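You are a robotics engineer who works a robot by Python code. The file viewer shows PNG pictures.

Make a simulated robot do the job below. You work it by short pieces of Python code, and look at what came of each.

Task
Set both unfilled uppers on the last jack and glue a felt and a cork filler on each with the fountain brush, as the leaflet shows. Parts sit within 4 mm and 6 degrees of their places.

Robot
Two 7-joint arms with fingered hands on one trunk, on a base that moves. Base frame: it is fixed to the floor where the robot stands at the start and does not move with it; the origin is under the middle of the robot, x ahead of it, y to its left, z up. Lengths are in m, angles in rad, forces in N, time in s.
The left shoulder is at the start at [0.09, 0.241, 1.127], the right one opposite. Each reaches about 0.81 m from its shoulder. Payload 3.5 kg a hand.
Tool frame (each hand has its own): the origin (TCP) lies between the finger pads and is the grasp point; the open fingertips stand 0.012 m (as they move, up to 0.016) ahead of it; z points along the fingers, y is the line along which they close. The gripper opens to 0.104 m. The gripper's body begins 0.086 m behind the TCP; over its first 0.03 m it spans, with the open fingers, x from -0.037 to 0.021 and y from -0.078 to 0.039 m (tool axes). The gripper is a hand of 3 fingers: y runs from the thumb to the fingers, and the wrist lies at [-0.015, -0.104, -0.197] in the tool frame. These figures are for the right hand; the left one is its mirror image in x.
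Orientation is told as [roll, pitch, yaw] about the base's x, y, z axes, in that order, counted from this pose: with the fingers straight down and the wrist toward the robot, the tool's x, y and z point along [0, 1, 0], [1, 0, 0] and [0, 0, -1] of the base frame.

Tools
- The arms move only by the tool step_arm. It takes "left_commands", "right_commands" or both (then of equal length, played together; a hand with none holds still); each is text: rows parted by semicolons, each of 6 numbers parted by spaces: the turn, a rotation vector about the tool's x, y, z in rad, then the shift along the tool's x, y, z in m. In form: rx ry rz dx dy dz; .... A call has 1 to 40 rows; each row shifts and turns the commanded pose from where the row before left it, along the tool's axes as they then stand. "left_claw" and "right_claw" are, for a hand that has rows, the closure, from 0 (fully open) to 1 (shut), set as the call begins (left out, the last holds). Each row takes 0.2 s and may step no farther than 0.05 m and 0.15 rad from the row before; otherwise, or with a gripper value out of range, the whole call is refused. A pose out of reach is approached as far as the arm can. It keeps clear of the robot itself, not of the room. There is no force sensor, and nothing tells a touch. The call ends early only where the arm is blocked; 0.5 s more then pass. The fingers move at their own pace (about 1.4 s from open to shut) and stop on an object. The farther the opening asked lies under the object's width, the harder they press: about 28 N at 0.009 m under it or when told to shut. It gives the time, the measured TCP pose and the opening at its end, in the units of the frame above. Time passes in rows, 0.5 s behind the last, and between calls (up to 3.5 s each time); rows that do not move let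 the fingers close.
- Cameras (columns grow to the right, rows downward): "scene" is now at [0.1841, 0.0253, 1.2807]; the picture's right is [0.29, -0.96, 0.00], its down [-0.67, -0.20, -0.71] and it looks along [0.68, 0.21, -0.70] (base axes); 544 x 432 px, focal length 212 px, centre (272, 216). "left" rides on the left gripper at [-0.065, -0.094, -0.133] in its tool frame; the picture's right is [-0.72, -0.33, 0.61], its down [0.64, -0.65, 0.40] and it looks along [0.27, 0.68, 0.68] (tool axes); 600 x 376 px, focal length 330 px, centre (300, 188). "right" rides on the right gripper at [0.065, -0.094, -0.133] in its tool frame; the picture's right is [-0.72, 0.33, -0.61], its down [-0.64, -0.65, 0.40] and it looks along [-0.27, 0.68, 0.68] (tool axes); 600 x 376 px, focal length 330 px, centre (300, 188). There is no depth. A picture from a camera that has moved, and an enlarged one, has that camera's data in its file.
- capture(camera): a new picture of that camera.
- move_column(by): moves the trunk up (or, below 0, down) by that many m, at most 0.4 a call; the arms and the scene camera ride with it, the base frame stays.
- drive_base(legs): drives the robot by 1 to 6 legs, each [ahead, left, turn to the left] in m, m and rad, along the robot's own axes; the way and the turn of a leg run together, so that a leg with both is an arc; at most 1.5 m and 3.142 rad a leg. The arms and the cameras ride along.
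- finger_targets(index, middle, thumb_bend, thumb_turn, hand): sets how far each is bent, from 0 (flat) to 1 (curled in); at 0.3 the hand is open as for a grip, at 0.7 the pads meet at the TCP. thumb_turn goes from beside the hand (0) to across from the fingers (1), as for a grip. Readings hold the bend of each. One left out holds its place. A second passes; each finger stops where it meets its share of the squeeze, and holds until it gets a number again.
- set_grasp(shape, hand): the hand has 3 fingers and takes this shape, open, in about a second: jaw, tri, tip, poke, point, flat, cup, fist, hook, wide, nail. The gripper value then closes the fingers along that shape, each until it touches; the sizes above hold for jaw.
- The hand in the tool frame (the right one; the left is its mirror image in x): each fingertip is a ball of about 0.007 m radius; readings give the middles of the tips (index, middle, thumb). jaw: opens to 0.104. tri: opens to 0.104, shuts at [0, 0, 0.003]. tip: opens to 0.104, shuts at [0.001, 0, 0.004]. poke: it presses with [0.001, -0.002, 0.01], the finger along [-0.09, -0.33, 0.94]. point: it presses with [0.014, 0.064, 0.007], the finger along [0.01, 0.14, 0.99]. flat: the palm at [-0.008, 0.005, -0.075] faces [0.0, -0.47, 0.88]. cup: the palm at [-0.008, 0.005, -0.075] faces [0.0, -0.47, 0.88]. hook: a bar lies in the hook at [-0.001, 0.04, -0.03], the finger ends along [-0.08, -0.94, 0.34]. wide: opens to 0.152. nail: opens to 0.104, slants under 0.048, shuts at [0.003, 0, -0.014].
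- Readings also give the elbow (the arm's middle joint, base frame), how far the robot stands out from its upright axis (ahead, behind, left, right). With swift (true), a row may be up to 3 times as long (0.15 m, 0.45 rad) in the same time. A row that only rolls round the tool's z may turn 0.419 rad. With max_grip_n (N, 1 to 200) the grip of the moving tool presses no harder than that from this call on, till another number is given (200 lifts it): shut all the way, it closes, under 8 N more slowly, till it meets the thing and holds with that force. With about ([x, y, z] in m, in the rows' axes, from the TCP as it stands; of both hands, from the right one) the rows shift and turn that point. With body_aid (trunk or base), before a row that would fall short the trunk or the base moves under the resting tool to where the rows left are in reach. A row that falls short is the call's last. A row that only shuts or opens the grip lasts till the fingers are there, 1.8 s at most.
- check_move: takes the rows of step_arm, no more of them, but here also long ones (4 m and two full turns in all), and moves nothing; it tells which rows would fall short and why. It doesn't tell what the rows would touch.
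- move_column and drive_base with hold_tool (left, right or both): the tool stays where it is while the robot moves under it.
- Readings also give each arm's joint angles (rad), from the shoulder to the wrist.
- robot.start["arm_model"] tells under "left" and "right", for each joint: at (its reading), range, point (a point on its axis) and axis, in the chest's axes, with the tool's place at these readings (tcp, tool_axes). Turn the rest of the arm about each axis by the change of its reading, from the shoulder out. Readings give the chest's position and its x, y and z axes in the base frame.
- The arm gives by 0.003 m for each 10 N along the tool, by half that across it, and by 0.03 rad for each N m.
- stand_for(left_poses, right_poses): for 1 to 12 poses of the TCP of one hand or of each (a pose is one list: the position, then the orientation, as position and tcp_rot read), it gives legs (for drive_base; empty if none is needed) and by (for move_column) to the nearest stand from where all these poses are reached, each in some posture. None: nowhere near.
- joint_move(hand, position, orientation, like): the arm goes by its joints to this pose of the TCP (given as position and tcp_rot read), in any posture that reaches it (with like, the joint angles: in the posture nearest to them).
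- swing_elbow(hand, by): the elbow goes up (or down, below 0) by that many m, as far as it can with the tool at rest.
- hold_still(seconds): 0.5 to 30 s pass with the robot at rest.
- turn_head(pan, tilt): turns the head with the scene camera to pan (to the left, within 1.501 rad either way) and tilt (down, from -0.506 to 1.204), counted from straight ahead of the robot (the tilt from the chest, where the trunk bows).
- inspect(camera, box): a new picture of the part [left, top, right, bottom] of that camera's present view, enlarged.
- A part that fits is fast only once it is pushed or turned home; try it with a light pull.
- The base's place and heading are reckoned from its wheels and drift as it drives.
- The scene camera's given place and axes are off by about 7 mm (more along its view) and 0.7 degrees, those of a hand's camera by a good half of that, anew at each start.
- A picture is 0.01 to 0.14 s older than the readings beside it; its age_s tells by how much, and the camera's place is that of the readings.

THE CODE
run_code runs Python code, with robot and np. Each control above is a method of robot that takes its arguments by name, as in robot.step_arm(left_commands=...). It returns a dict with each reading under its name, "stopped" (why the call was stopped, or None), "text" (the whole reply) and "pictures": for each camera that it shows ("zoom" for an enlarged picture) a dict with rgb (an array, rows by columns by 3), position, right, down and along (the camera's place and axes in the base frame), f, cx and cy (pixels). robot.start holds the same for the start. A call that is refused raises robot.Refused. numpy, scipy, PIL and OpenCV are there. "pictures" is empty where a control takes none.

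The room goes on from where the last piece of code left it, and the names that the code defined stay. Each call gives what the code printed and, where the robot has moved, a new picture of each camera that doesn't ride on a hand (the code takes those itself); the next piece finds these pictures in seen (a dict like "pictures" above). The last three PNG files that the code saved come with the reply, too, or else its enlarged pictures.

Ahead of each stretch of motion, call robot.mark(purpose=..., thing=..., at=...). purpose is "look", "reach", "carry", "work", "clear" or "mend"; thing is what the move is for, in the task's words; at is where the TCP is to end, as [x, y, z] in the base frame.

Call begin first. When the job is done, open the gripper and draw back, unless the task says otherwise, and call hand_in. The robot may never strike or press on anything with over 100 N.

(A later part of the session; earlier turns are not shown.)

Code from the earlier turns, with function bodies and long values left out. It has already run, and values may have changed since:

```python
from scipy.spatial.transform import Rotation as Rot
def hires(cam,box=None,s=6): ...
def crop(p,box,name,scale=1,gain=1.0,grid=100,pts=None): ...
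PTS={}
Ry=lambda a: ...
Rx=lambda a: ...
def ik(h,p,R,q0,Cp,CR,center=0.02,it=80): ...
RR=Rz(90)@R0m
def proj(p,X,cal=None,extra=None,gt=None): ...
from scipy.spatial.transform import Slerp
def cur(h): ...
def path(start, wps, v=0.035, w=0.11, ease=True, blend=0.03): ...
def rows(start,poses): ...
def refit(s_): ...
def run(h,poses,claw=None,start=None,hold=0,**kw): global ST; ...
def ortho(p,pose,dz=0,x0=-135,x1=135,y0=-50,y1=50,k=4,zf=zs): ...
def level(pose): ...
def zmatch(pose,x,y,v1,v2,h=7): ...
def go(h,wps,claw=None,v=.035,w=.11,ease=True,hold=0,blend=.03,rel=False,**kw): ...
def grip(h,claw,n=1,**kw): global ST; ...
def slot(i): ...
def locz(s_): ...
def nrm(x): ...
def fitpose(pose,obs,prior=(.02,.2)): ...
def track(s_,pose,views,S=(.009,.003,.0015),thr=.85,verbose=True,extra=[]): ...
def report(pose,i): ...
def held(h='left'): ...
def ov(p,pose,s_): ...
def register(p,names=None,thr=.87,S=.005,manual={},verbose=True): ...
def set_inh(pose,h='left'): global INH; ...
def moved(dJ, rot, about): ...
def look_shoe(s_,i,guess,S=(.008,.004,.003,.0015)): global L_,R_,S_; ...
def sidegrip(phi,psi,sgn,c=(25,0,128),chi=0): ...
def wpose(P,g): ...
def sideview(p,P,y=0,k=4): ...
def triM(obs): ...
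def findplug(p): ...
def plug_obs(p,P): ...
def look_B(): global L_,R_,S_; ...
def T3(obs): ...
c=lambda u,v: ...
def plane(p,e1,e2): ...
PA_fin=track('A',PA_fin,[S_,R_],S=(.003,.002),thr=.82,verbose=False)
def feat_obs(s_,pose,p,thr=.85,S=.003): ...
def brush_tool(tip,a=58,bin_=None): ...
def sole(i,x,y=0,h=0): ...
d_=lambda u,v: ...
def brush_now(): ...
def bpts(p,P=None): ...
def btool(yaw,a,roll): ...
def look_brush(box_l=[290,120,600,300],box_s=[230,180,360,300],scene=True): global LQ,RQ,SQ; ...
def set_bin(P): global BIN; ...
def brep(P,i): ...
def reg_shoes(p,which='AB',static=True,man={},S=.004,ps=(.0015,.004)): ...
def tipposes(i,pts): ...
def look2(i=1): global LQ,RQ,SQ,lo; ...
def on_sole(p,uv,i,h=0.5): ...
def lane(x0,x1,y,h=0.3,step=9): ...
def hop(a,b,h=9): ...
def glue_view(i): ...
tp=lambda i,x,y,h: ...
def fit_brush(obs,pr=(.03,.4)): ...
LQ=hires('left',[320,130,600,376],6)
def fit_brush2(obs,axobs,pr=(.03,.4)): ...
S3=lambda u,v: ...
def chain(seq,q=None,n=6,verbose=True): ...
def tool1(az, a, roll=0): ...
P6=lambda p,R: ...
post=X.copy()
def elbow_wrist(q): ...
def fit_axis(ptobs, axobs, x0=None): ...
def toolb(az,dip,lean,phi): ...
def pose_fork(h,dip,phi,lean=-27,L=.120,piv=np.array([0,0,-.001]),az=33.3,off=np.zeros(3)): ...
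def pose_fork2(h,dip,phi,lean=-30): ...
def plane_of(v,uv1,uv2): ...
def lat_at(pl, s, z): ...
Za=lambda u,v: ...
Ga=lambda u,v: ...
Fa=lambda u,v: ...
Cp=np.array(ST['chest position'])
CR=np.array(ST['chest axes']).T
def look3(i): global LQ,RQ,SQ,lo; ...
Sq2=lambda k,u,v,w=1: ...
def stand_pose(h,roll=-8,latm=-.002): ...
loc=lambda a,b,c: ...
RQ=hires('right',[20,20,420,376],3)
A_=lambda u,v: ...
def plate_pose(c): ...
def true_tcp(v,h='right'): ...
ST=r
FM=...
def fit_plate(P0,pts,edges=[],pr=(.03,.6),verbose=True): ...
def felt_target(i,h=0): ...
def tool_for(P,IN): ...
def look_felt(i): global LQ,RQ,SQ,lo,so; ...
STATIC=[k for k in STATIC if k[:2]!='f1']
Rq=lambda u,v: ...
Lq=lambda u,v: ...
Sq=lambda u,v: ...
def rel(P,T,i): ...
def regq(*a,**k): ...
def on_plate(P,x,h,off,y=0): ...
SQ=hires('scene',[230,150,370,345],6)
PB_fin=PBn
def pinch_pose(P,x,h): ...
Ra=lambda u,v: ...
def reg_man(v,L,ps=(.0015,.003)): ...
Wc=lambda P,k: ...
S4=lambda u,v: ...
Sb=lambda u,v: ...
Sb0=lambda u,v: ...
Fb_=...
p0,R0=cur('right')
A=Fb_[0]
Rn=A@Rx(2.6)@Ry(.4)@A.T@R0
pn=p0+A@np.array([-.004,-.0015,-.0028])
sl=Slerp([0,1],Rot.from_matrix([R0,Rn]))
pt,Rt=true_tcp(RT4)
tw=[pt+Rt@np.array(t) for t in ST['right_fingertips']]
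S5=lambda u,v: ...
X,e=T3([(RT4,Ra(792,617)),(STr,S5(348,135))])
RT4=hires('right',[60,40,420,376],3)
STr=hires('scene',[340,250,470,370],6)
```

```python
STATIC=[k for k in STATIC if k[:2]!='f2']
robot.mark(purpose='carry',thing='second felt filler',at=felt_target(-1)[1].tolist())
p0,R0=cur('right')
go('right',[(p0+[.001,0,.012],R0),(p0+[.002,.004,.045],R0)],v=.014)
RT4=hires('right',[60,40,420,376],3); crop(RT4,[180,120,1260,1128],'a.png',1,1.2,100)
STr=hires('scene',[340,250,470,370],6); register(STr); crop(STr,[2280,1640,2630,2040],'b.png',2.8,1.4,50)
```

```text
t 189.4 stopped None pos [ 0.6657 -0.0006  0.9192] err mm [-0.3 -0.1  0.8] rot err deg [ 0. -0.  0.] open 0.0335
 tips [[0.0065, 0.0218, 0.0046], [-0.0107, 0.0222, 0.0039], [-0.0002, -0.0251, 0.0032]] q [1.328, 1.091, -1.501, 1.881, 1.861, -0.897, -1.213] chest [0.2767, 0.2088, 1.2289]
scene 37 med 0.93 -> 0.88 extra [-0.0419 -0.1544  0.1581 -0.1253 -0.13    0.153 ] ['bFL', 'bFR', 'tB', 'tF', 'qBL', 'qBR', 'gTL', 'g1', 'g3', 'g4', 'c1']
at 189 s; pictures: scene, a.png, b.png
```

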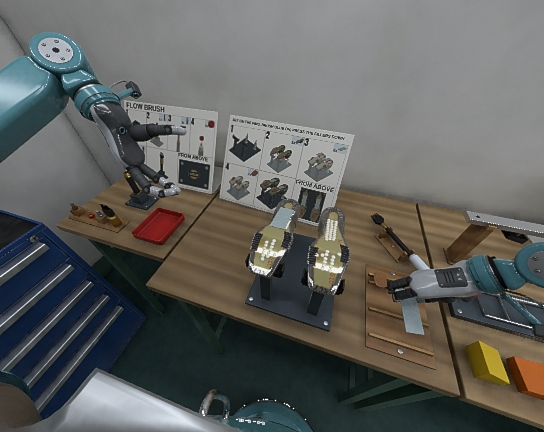

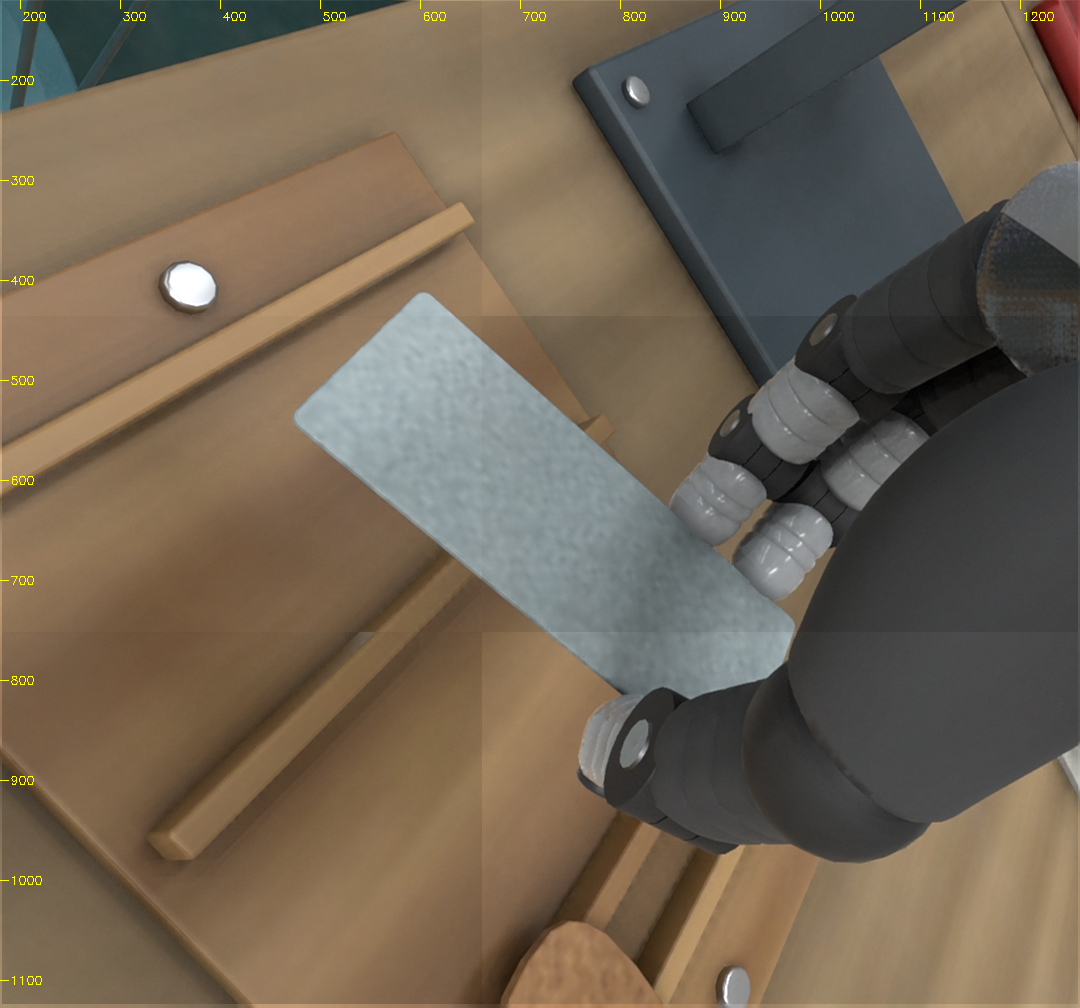

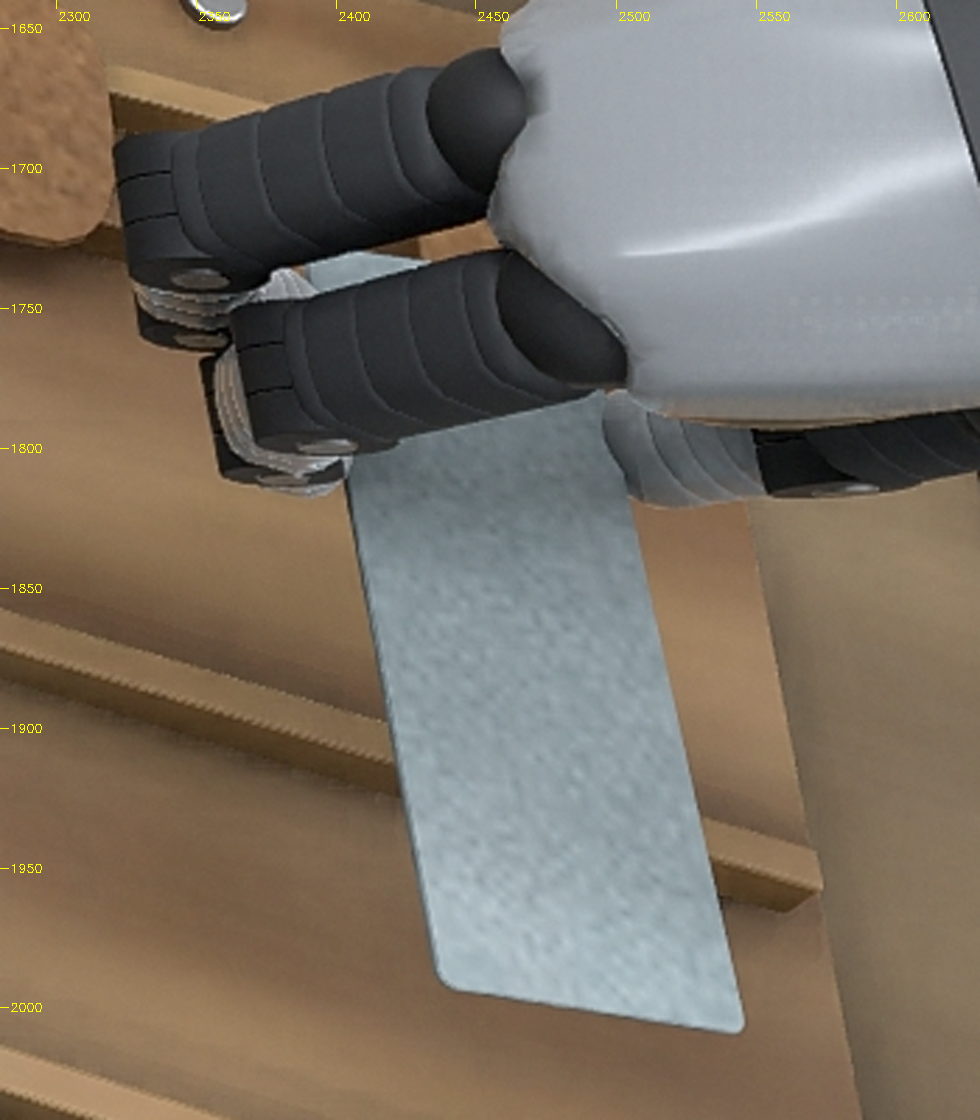

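```python
def felt_target(i,h=0):
    P=PA_fin if i<0 else PB_fin; return P[0]@Ry(13.4), P[0]@np.array([.0281,-.0003,.1609+h])+P[1]
Sb=lambda u,v:(2280+u/2.8,1640+v/2.8)
reg_man(RT4,[(PTS['tF'],Ra(189,284)),(PTS['tB'],Ra(735,987)),(PTS['bFR'],Ra(638,91))])
p,R=cur('right')
Ft=fit_plate((Fb_[0],Fb_[1]+[.002,.004,.045]),[(RT4,'FL',Ra(423,292)),(RT4,'FR',Ra(295,417)),(RT4,'BL',Ra(795,624)),(STr,'FL',Sb(446,986)),(STr,'FR',Sb(743,1031))],[(RT4,'R',Ra(622,695)),(STr,'R',Sb(628,492)),(STr,'L',Sb(348,480))])
FIN=(R.T@Ft[0],R.T@(Ft[1]-p)); print(FIN)
hov=tool_for(felt_target(-1,.013),FIN)
sl=Slerp([0,1],Rot.from_matrix([R,hov[1]]))
wps=[([.675,.03,1.02],sl(.12).as_matrix()),([.715,.115,1.085],sl(.6).as_matrix()),(hov[0]+[0,-.008,.03],hov[1]),hov]
poses=path(cur('right'),wps,.032,.12,blend=.022)
q=np.array(ST['right_joint angles'])
for p_,R_ in poses: 
    q,e,m=ik('right',p_,R_,q,Cp,CR); el,wr=elbow_wrist(q); print(p_.round(3),(p_+R_@(FIN[0]@FM['FL']+FIN[1])).round(3),round(e,4),round(m,2),np.linalg.norm((wr-post)[:2]).round(3))
run('right',poses,start=cur('right'))
look_felt(-1); crop(RQ,[180,120,1260,1128],'a.png',1,1.2,100)
```

```text
extra [ 1.8 -0.8  1.2  0.1 -0.4  1. ] [ 3.  -0.2 -0.3  0.4 -0.8 -0.3  1.2 -0.5  0.8  0.  -0.1  0.3]
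res [ 0.6 -0.1 -0.8  0.8 -1.3 -0.5 -0.9 -1.1  0.7  0.3  0.9  0.3 -0.9] centre [ 0.6439 -0.0054  0.9151] euler [ -0.3 -10.4   7.6]
(array([[-0.9997, -0.0214, -0.0152],
       [-0.0216,  0.9996,  0.016 ],
       [ 0.0149,  0.0164, -0.9998]]), array([ 0.0226, -0.0014, -0.0003]))
[0.667 0.003 0.932] [0.599 0.01  0.921] 0.0 0.62 0.098
[0.67  0.012 0.962] [0.602 0.019 0.951] 0.0 0.6 0.101
[0.672 0.021 0.991] [0.604 0.029 0.981] 0.0 0.6 0.104
[0.677 0.033 1.018] [0.609 0.041 1.009] 0.0 0.61 0.109
[0.686 0.054 1.038] [0.618 0.063 1.033] 0.0 0.68 0.119
[0.697 0.077 1.056] [0.629 0.087 1.054] 0.0 0.67 0.136
[0.708 0.1   1.073] [0.64  0.112 1.075] 0.0 0.63 0.156
[0.72  0.124 1.08 ] [0.652 0.138 1.086] 0.0 0.6 0.181
[0.733 0.151 1.074] [0.666 0.166 1.084] 0.0 0.58 0.21
[0.746 0.176 1.065] [0.68  0.193 1.078] 0.0 0.56 0.238
[0.751 0.192 1.044] [0.686 0.209 1.058] 0.0 0.57 0.255
[0.751 0.194 1.033] [0.686 0.212 1.048] 0.0 0.58 0.258
t 192.3 stopped None pos [0.7516 0.1936 1.0323] err mm [ 0.2397 -0.8291 -1.0871] rot err deg [-0.209  -0.2506  0.0985] open 0.0317
 tips [[0.0057, 0.023, 0.0042], [-0.0109, 0.0231, 0.0041], [-0.0002, -0.0251, 0.0032]] q [1.611, 0.302, -1.463, 1.114, 2.068, -1.267, -0.77] chest [0.2768, 0.2088, 1.2285]
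scene 41 med 0.33 -> 0.31 extra [ 0.0829 -0.1041  0.4214  0.0412 -0.2432 -0.3363] ['bFL', 'bFR', 'tF', 'qBL', 'gTL', 'g1', 'g2', 'g3', 'g4', 'g5']
at 192 s; pictures: scene, b.png, c.png, a.png
```

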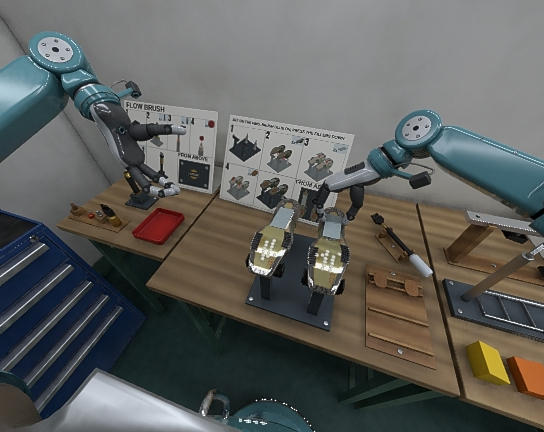

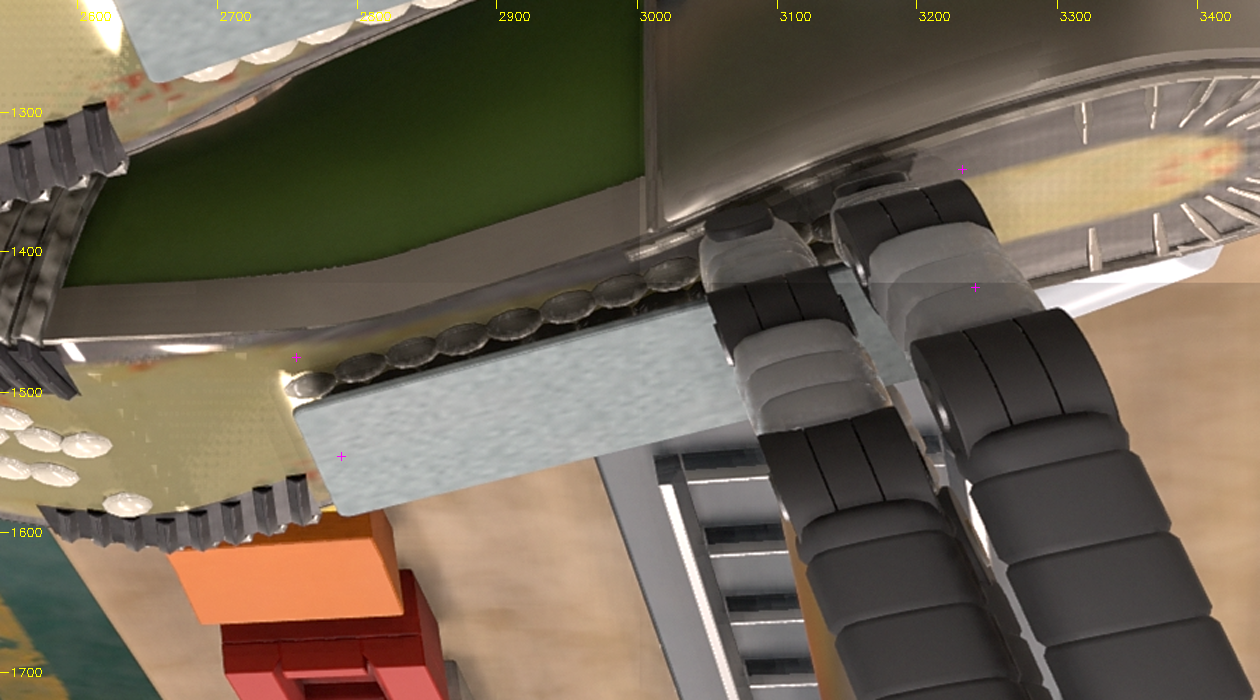

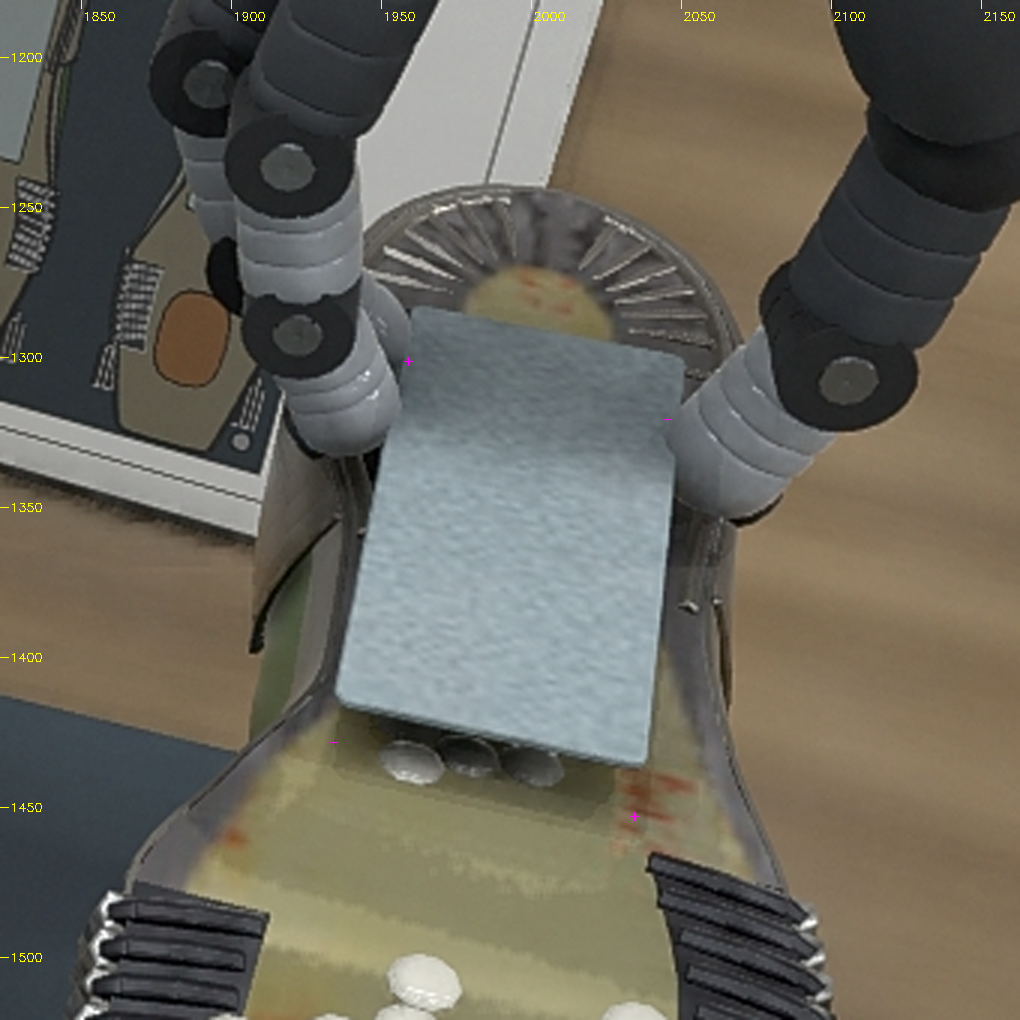

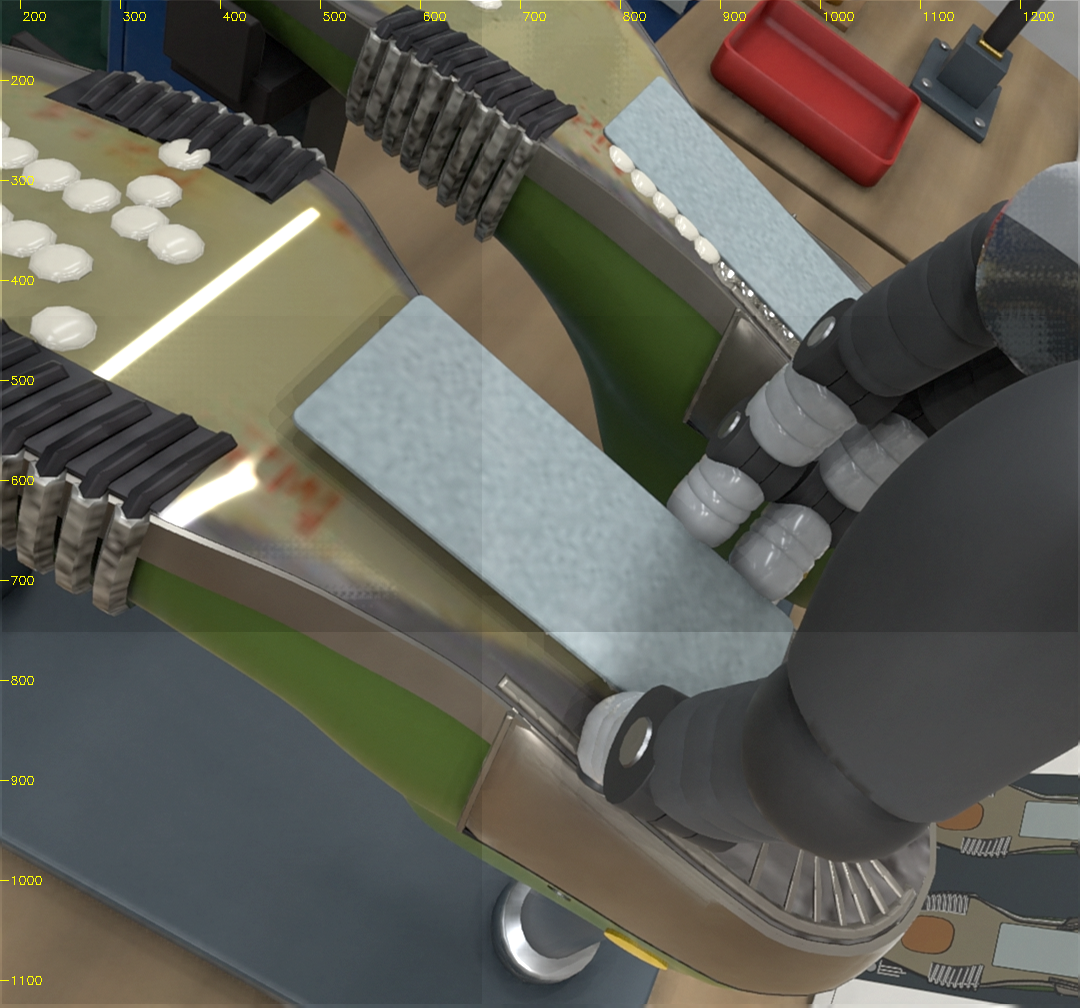

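```python
regq(LQ,'AB'); regq(SQ,'AB'); regq(RQ,'AB',S=.006,ps=(.003,.004))
PAn=track('A',PA_fin,[SQ,LQ,RQ],S=(.003,.0015)); report(PAn,-1); report(PA_fin,-1)
p,R=cur('right'); P0=(R@FIN[0],p+R@FIN[1])
Ft=fit_plate(P0,[(LQ,'FL',Lq(295,411)),(LQ,'FR',Lq(339,515)),(SQ,'FL',Sq(338,700)),(SQ,'FR',Sq(645,762)),(SQ,'BL',Sq(413,308)),(SQ,'BR',Sq(683,355)),(RQ,'FL',Ra(421,295)),(RQ,'FR',Ra(294,417)),(RQ,'BL',Ra(793,628))],[(LQ,'L',Lq(700,308)),(LQ,'R',Lq(745,422))]); rel(Ft,felt_target(-1),-1)
FIN=(R.T@Ft[0],R.T@(Ft[1]-p))
pt,Rt=true_tcp(RQ); print([(Ft[0].T@(pt+Rt@np.array(t)-Ft[1])*1000).round(1) for t in ST['right_fingertips']])
```

```text
left 25 med 2.35 -> 2.05 extra [ 0.6046 -0.6031 -0.3447 -2.872  -1.3048  0.5397] 
scene 60 med 0.68 -> 0.52 extra [-0.4458  0.5598  0.4885  0.8785  0.4793 -0.3534] 
right 17 med 3.63 -> 1.49 extra [ 0.4631 -1.0205  2.4572 -4.695  -2.8921  0.0488] 
{'srT1': 1.0, 'srT2': 0.4, 'slT1': 2.2, 'st3': 0.7, 'st7': 0.9, 'st8': 0.8, 'st12': 0.6, 'lrT2': 1.6, 'llT2': 0.2, 'lt8': 1.2, 'lt9': 0.5, 'lt13': 2.6, 'rrT2': 0.1, 'rlT1': 3.4, 'rlT2': 1.8, 'rt6': 2.3, 'rt7': 0.9} sd [0.1018 0.1407 0.1308 6.3616 1.7331 1.9949]
euler deg [-0.0259 -0.8604 -0.3016] hole [ 1.7027 -0.6278  1.5548] heel [ 0.4565 -0.5837  1.5455] toe [ 0.1803  0.4271 -1.3099]
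euler deg [-0.1568 -0.8752 -0.4407] hole [ 1.7342 -0.8894  1.1636] heel [ 0.4682 -0.6524  1.1536] toe [ 0.191   0.8661 -1.7509]
res [-0.8 -0.   0.7  0.8 -0.7 -0.1 -0.2  0.5  0.9  0.1 -0.   0.5  0.8  0.5  0.   0.6  0.  -1.5  0.1 -0.2] centre [0.7282 0.1942 1.0357] euler [-2.8 11.3 -1.9]
off in shoe axes mm [-1.1  1.1 10.5] in plate axes [-3.5  1.1 10. ] rot deg [-2.6 -1.3 -0.3]
[array([17.7, 24.9, -3.2]), array([34.3, 25.4, -3.1]), array([ 24.8, -23. ,  -4.7])]
at 192 s; pictures: none, as the robot has not moved
```

```python
PA_fin=PAn
T=felt_target(-1,.0052); T=(T[0]@Ry(-3.5),T[1])
go('right',[tool_for(T,FIN)],v=.005)
look_felt(-1); crop(RQ,[180,120,1260,1128],'a.png',1,1.2,100)
```

```text
t 193.3 stopped None pos [0.7534 0.192  1.0288] err mm [ 0.5413 -0.4802  0.4682] rot err deg [ 0.4041  0.1491 -0.0361] open 0.0318
 tips [[0.0057, 0.023, 0.0042], [-0.0109, 0.0231, 0.0041], [-0.0002, -0.0251, 0.0032]] q [1.606, 0.349, -1.473, 1.173, 2.091, -1.197, -0.803] chest [0.2764, 0.2088, 1.2289]
scene 42 med 0.41 -> 0.39 extra [ 0.1674 -0.2768  0.487  -0.2122 -0.225  -0.3438] ['bFL', 'bFR', 'tF', 'qBL', 'gTL', 'g1', 'g2', 'g3', 'g4', 'g5']
at 193 s; pictures: scene, b.png, c.png, a.png
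```

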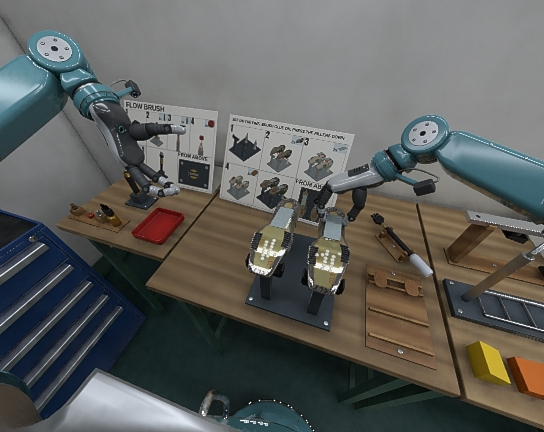

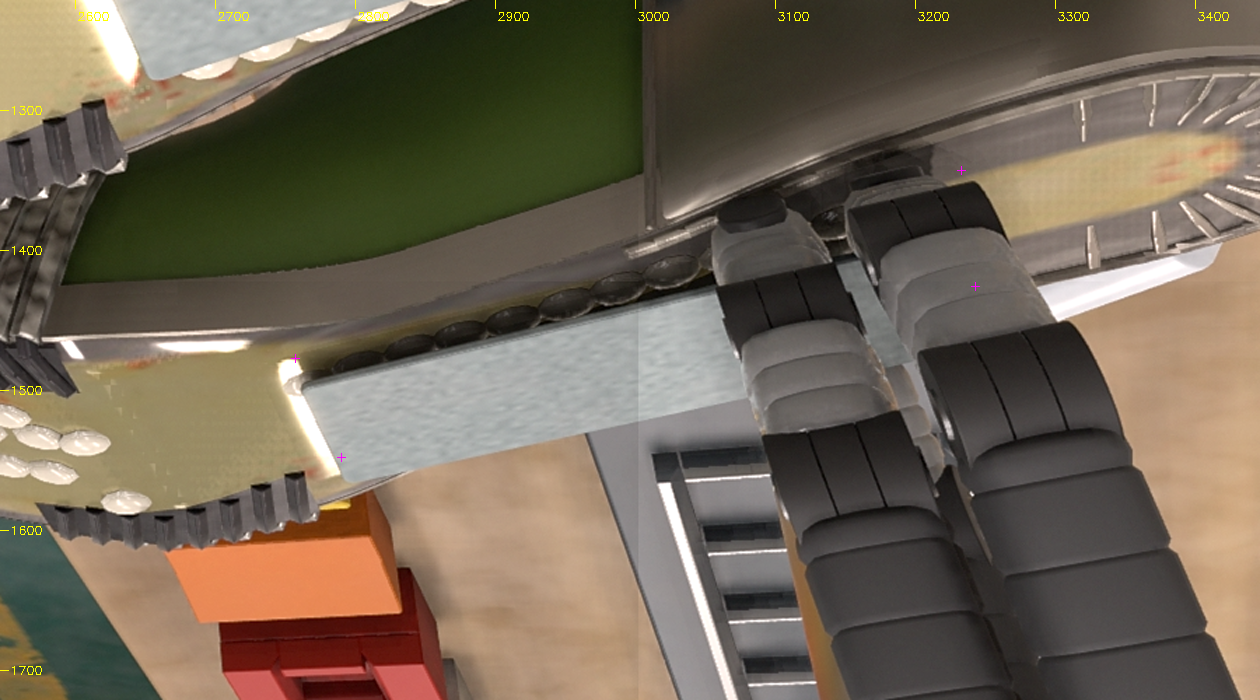

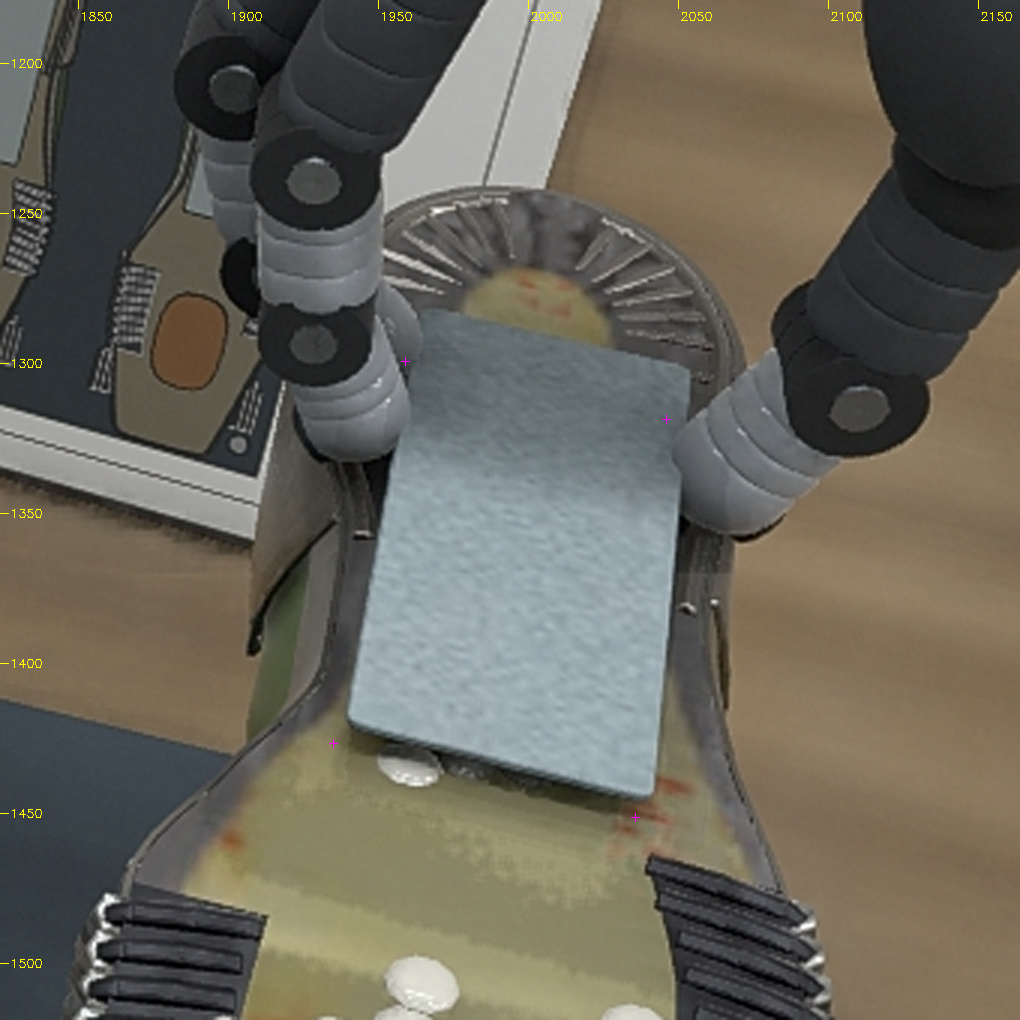

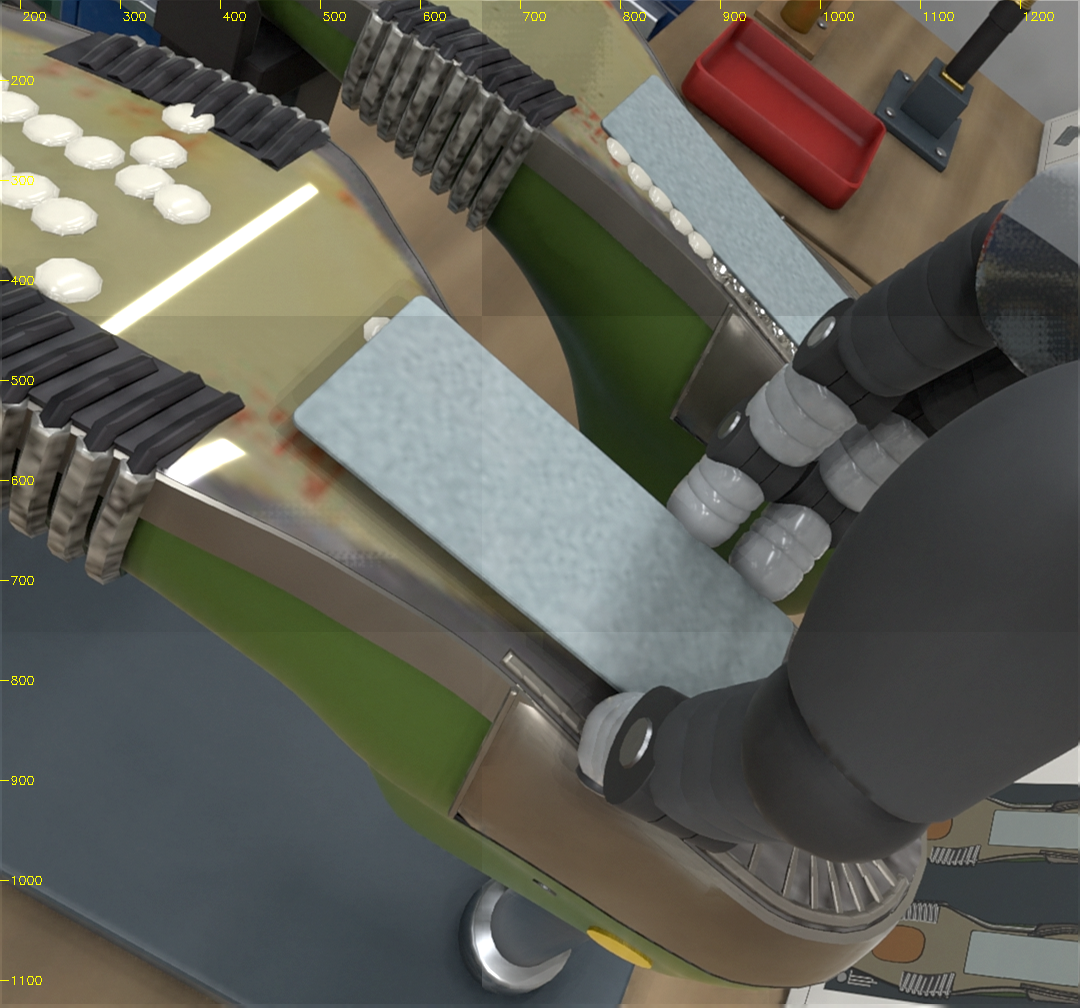

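```python
regq(LQ,'AB'); regq(SQ,'AB'); regq(RQ,'AB',S=.006,ps=(.003,.004))
p,R=cur('right'); P0=(R@FIN[0],p+R@FIN[1])
Ft=fit_plate(P0,[(LQ,'FL',Lq(302,386)),(LQ,'FR',Lq(347,481)),(SQ,'FL',Sq(349,719)),(SQ,'FR',Sq(652,795)),(SQ,'BL',Sq(421,308)),(SQ,'BR',Sq(690,368)),(RQ,'FL',Ra(421,295)),(RQ,'FR',Ra(294,417)),(RQ,'BL',Ra(794,627))],[(LQ,'L',Lq(712,291)),(LQ,'R',Lq(748,400))]); rel(Ft,felt_target(-1),-1)
FIN=(R.T@Ft[0],R.T@(Ft[1]-p))
pt,Rt=true_tcp(RQ); T=felt_target(-1); print([(T[0].T@(pt+Rt@np.array(t)-T[1])*1000).round(1) for t in ST['right_fingertips']])
```

```text
left 24 med 2.55 -> 1.95 extra [ 0.5404 -1.24   -0.4703 -4.4617 -1.1151  1.3569] 
scene 63 med 0.56 -> 0.57 extra [-0.0212  0.1367  0.4749  0.2878 -0.0106 -0.2827] 
right 17 med 4.25 -> 2.19 extra [ 0.5288  0.1854  1.535  -3.0483 -1.8657  0.1858] 
res [-0.2  0.2  0.2  0.8 -0.6  0.7 -0.3  0.3  1.2  0.5 -0.3 -0.1  1.   0.7  0.4  0.6 -0.4 -1.  -0.7  0.3] centre [0.7299 0.1923 1.0321] euler [-0.   9.3 -1.5]
off in shoe axes mm [ 0.5 -0.7  6.5] in plate axes [-1.  -0.7  6.4] rot deg [ 0.  -3.3 -0. ]
[array([17.6, 23.4,  4.1]), array([34.2, 23.9,  5.2]), array([ 24.9, -24.5,   2.6])]
at 193 s; pictures: none, as the robot has not moved
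```

```python
grip('right',.56)
p0,R0=cur('right'); T=felt_target(-1); n_=T[0][:,2]
robot.mark(purpose='work',thing='press the second felt filler down',at=(T[1]+n_*.011).tolist())
go('right',[(p0+n_*.010,R0),(T[1]+T[0]@np.array([.012,0,.025]),T[0]@RR)],v=.012)
look_felt(-1); crop(RQ,[180,120,1260,1128],'a.png',1,1.2,100)
```

```text
t 194.8 None pos [0.7534, 0.1922, 1.0283] [0.162, -0.068, 1.562] open 0.0456 tips [[0.0058, 0.0296, 0.0034], [-0.0107, 0.0307, 0.0035], [-0.0002, -0.0305, 0.0037]] [0.52, 0.52, 0.52, 1.0]
t 195.9 stopped None pos [0.7475 0.1944 1.0472] err mm [ 0.9283  1.8402 -0.2472] rot err deg [-0.141   0.184  -0.1749] open 0.0455
 tips [[0.0058, 0.0296, 0.0034], [-0.0107, 0.0307, 0.0035], [-0.0002, -0.0305, 0.0037]] q [1.658, 0.309, -1.484, 1.133, 2.101, -1.281, -0.716] chest [0.2765, 0.2089, 1.2288]
scene 41 med 0.48 -> 0.35 extra [ 0.1467 -0.2726  0.3867 -0.1964 -0.2051 -0.393 ] ['bFL', 'bFR', 'tF', 'qBL', 'gTL', 'g1', 'g2', 'g3', 'g4', 'g5']
at 196 s; pictures: scene, b.png, c.png, a.png
```

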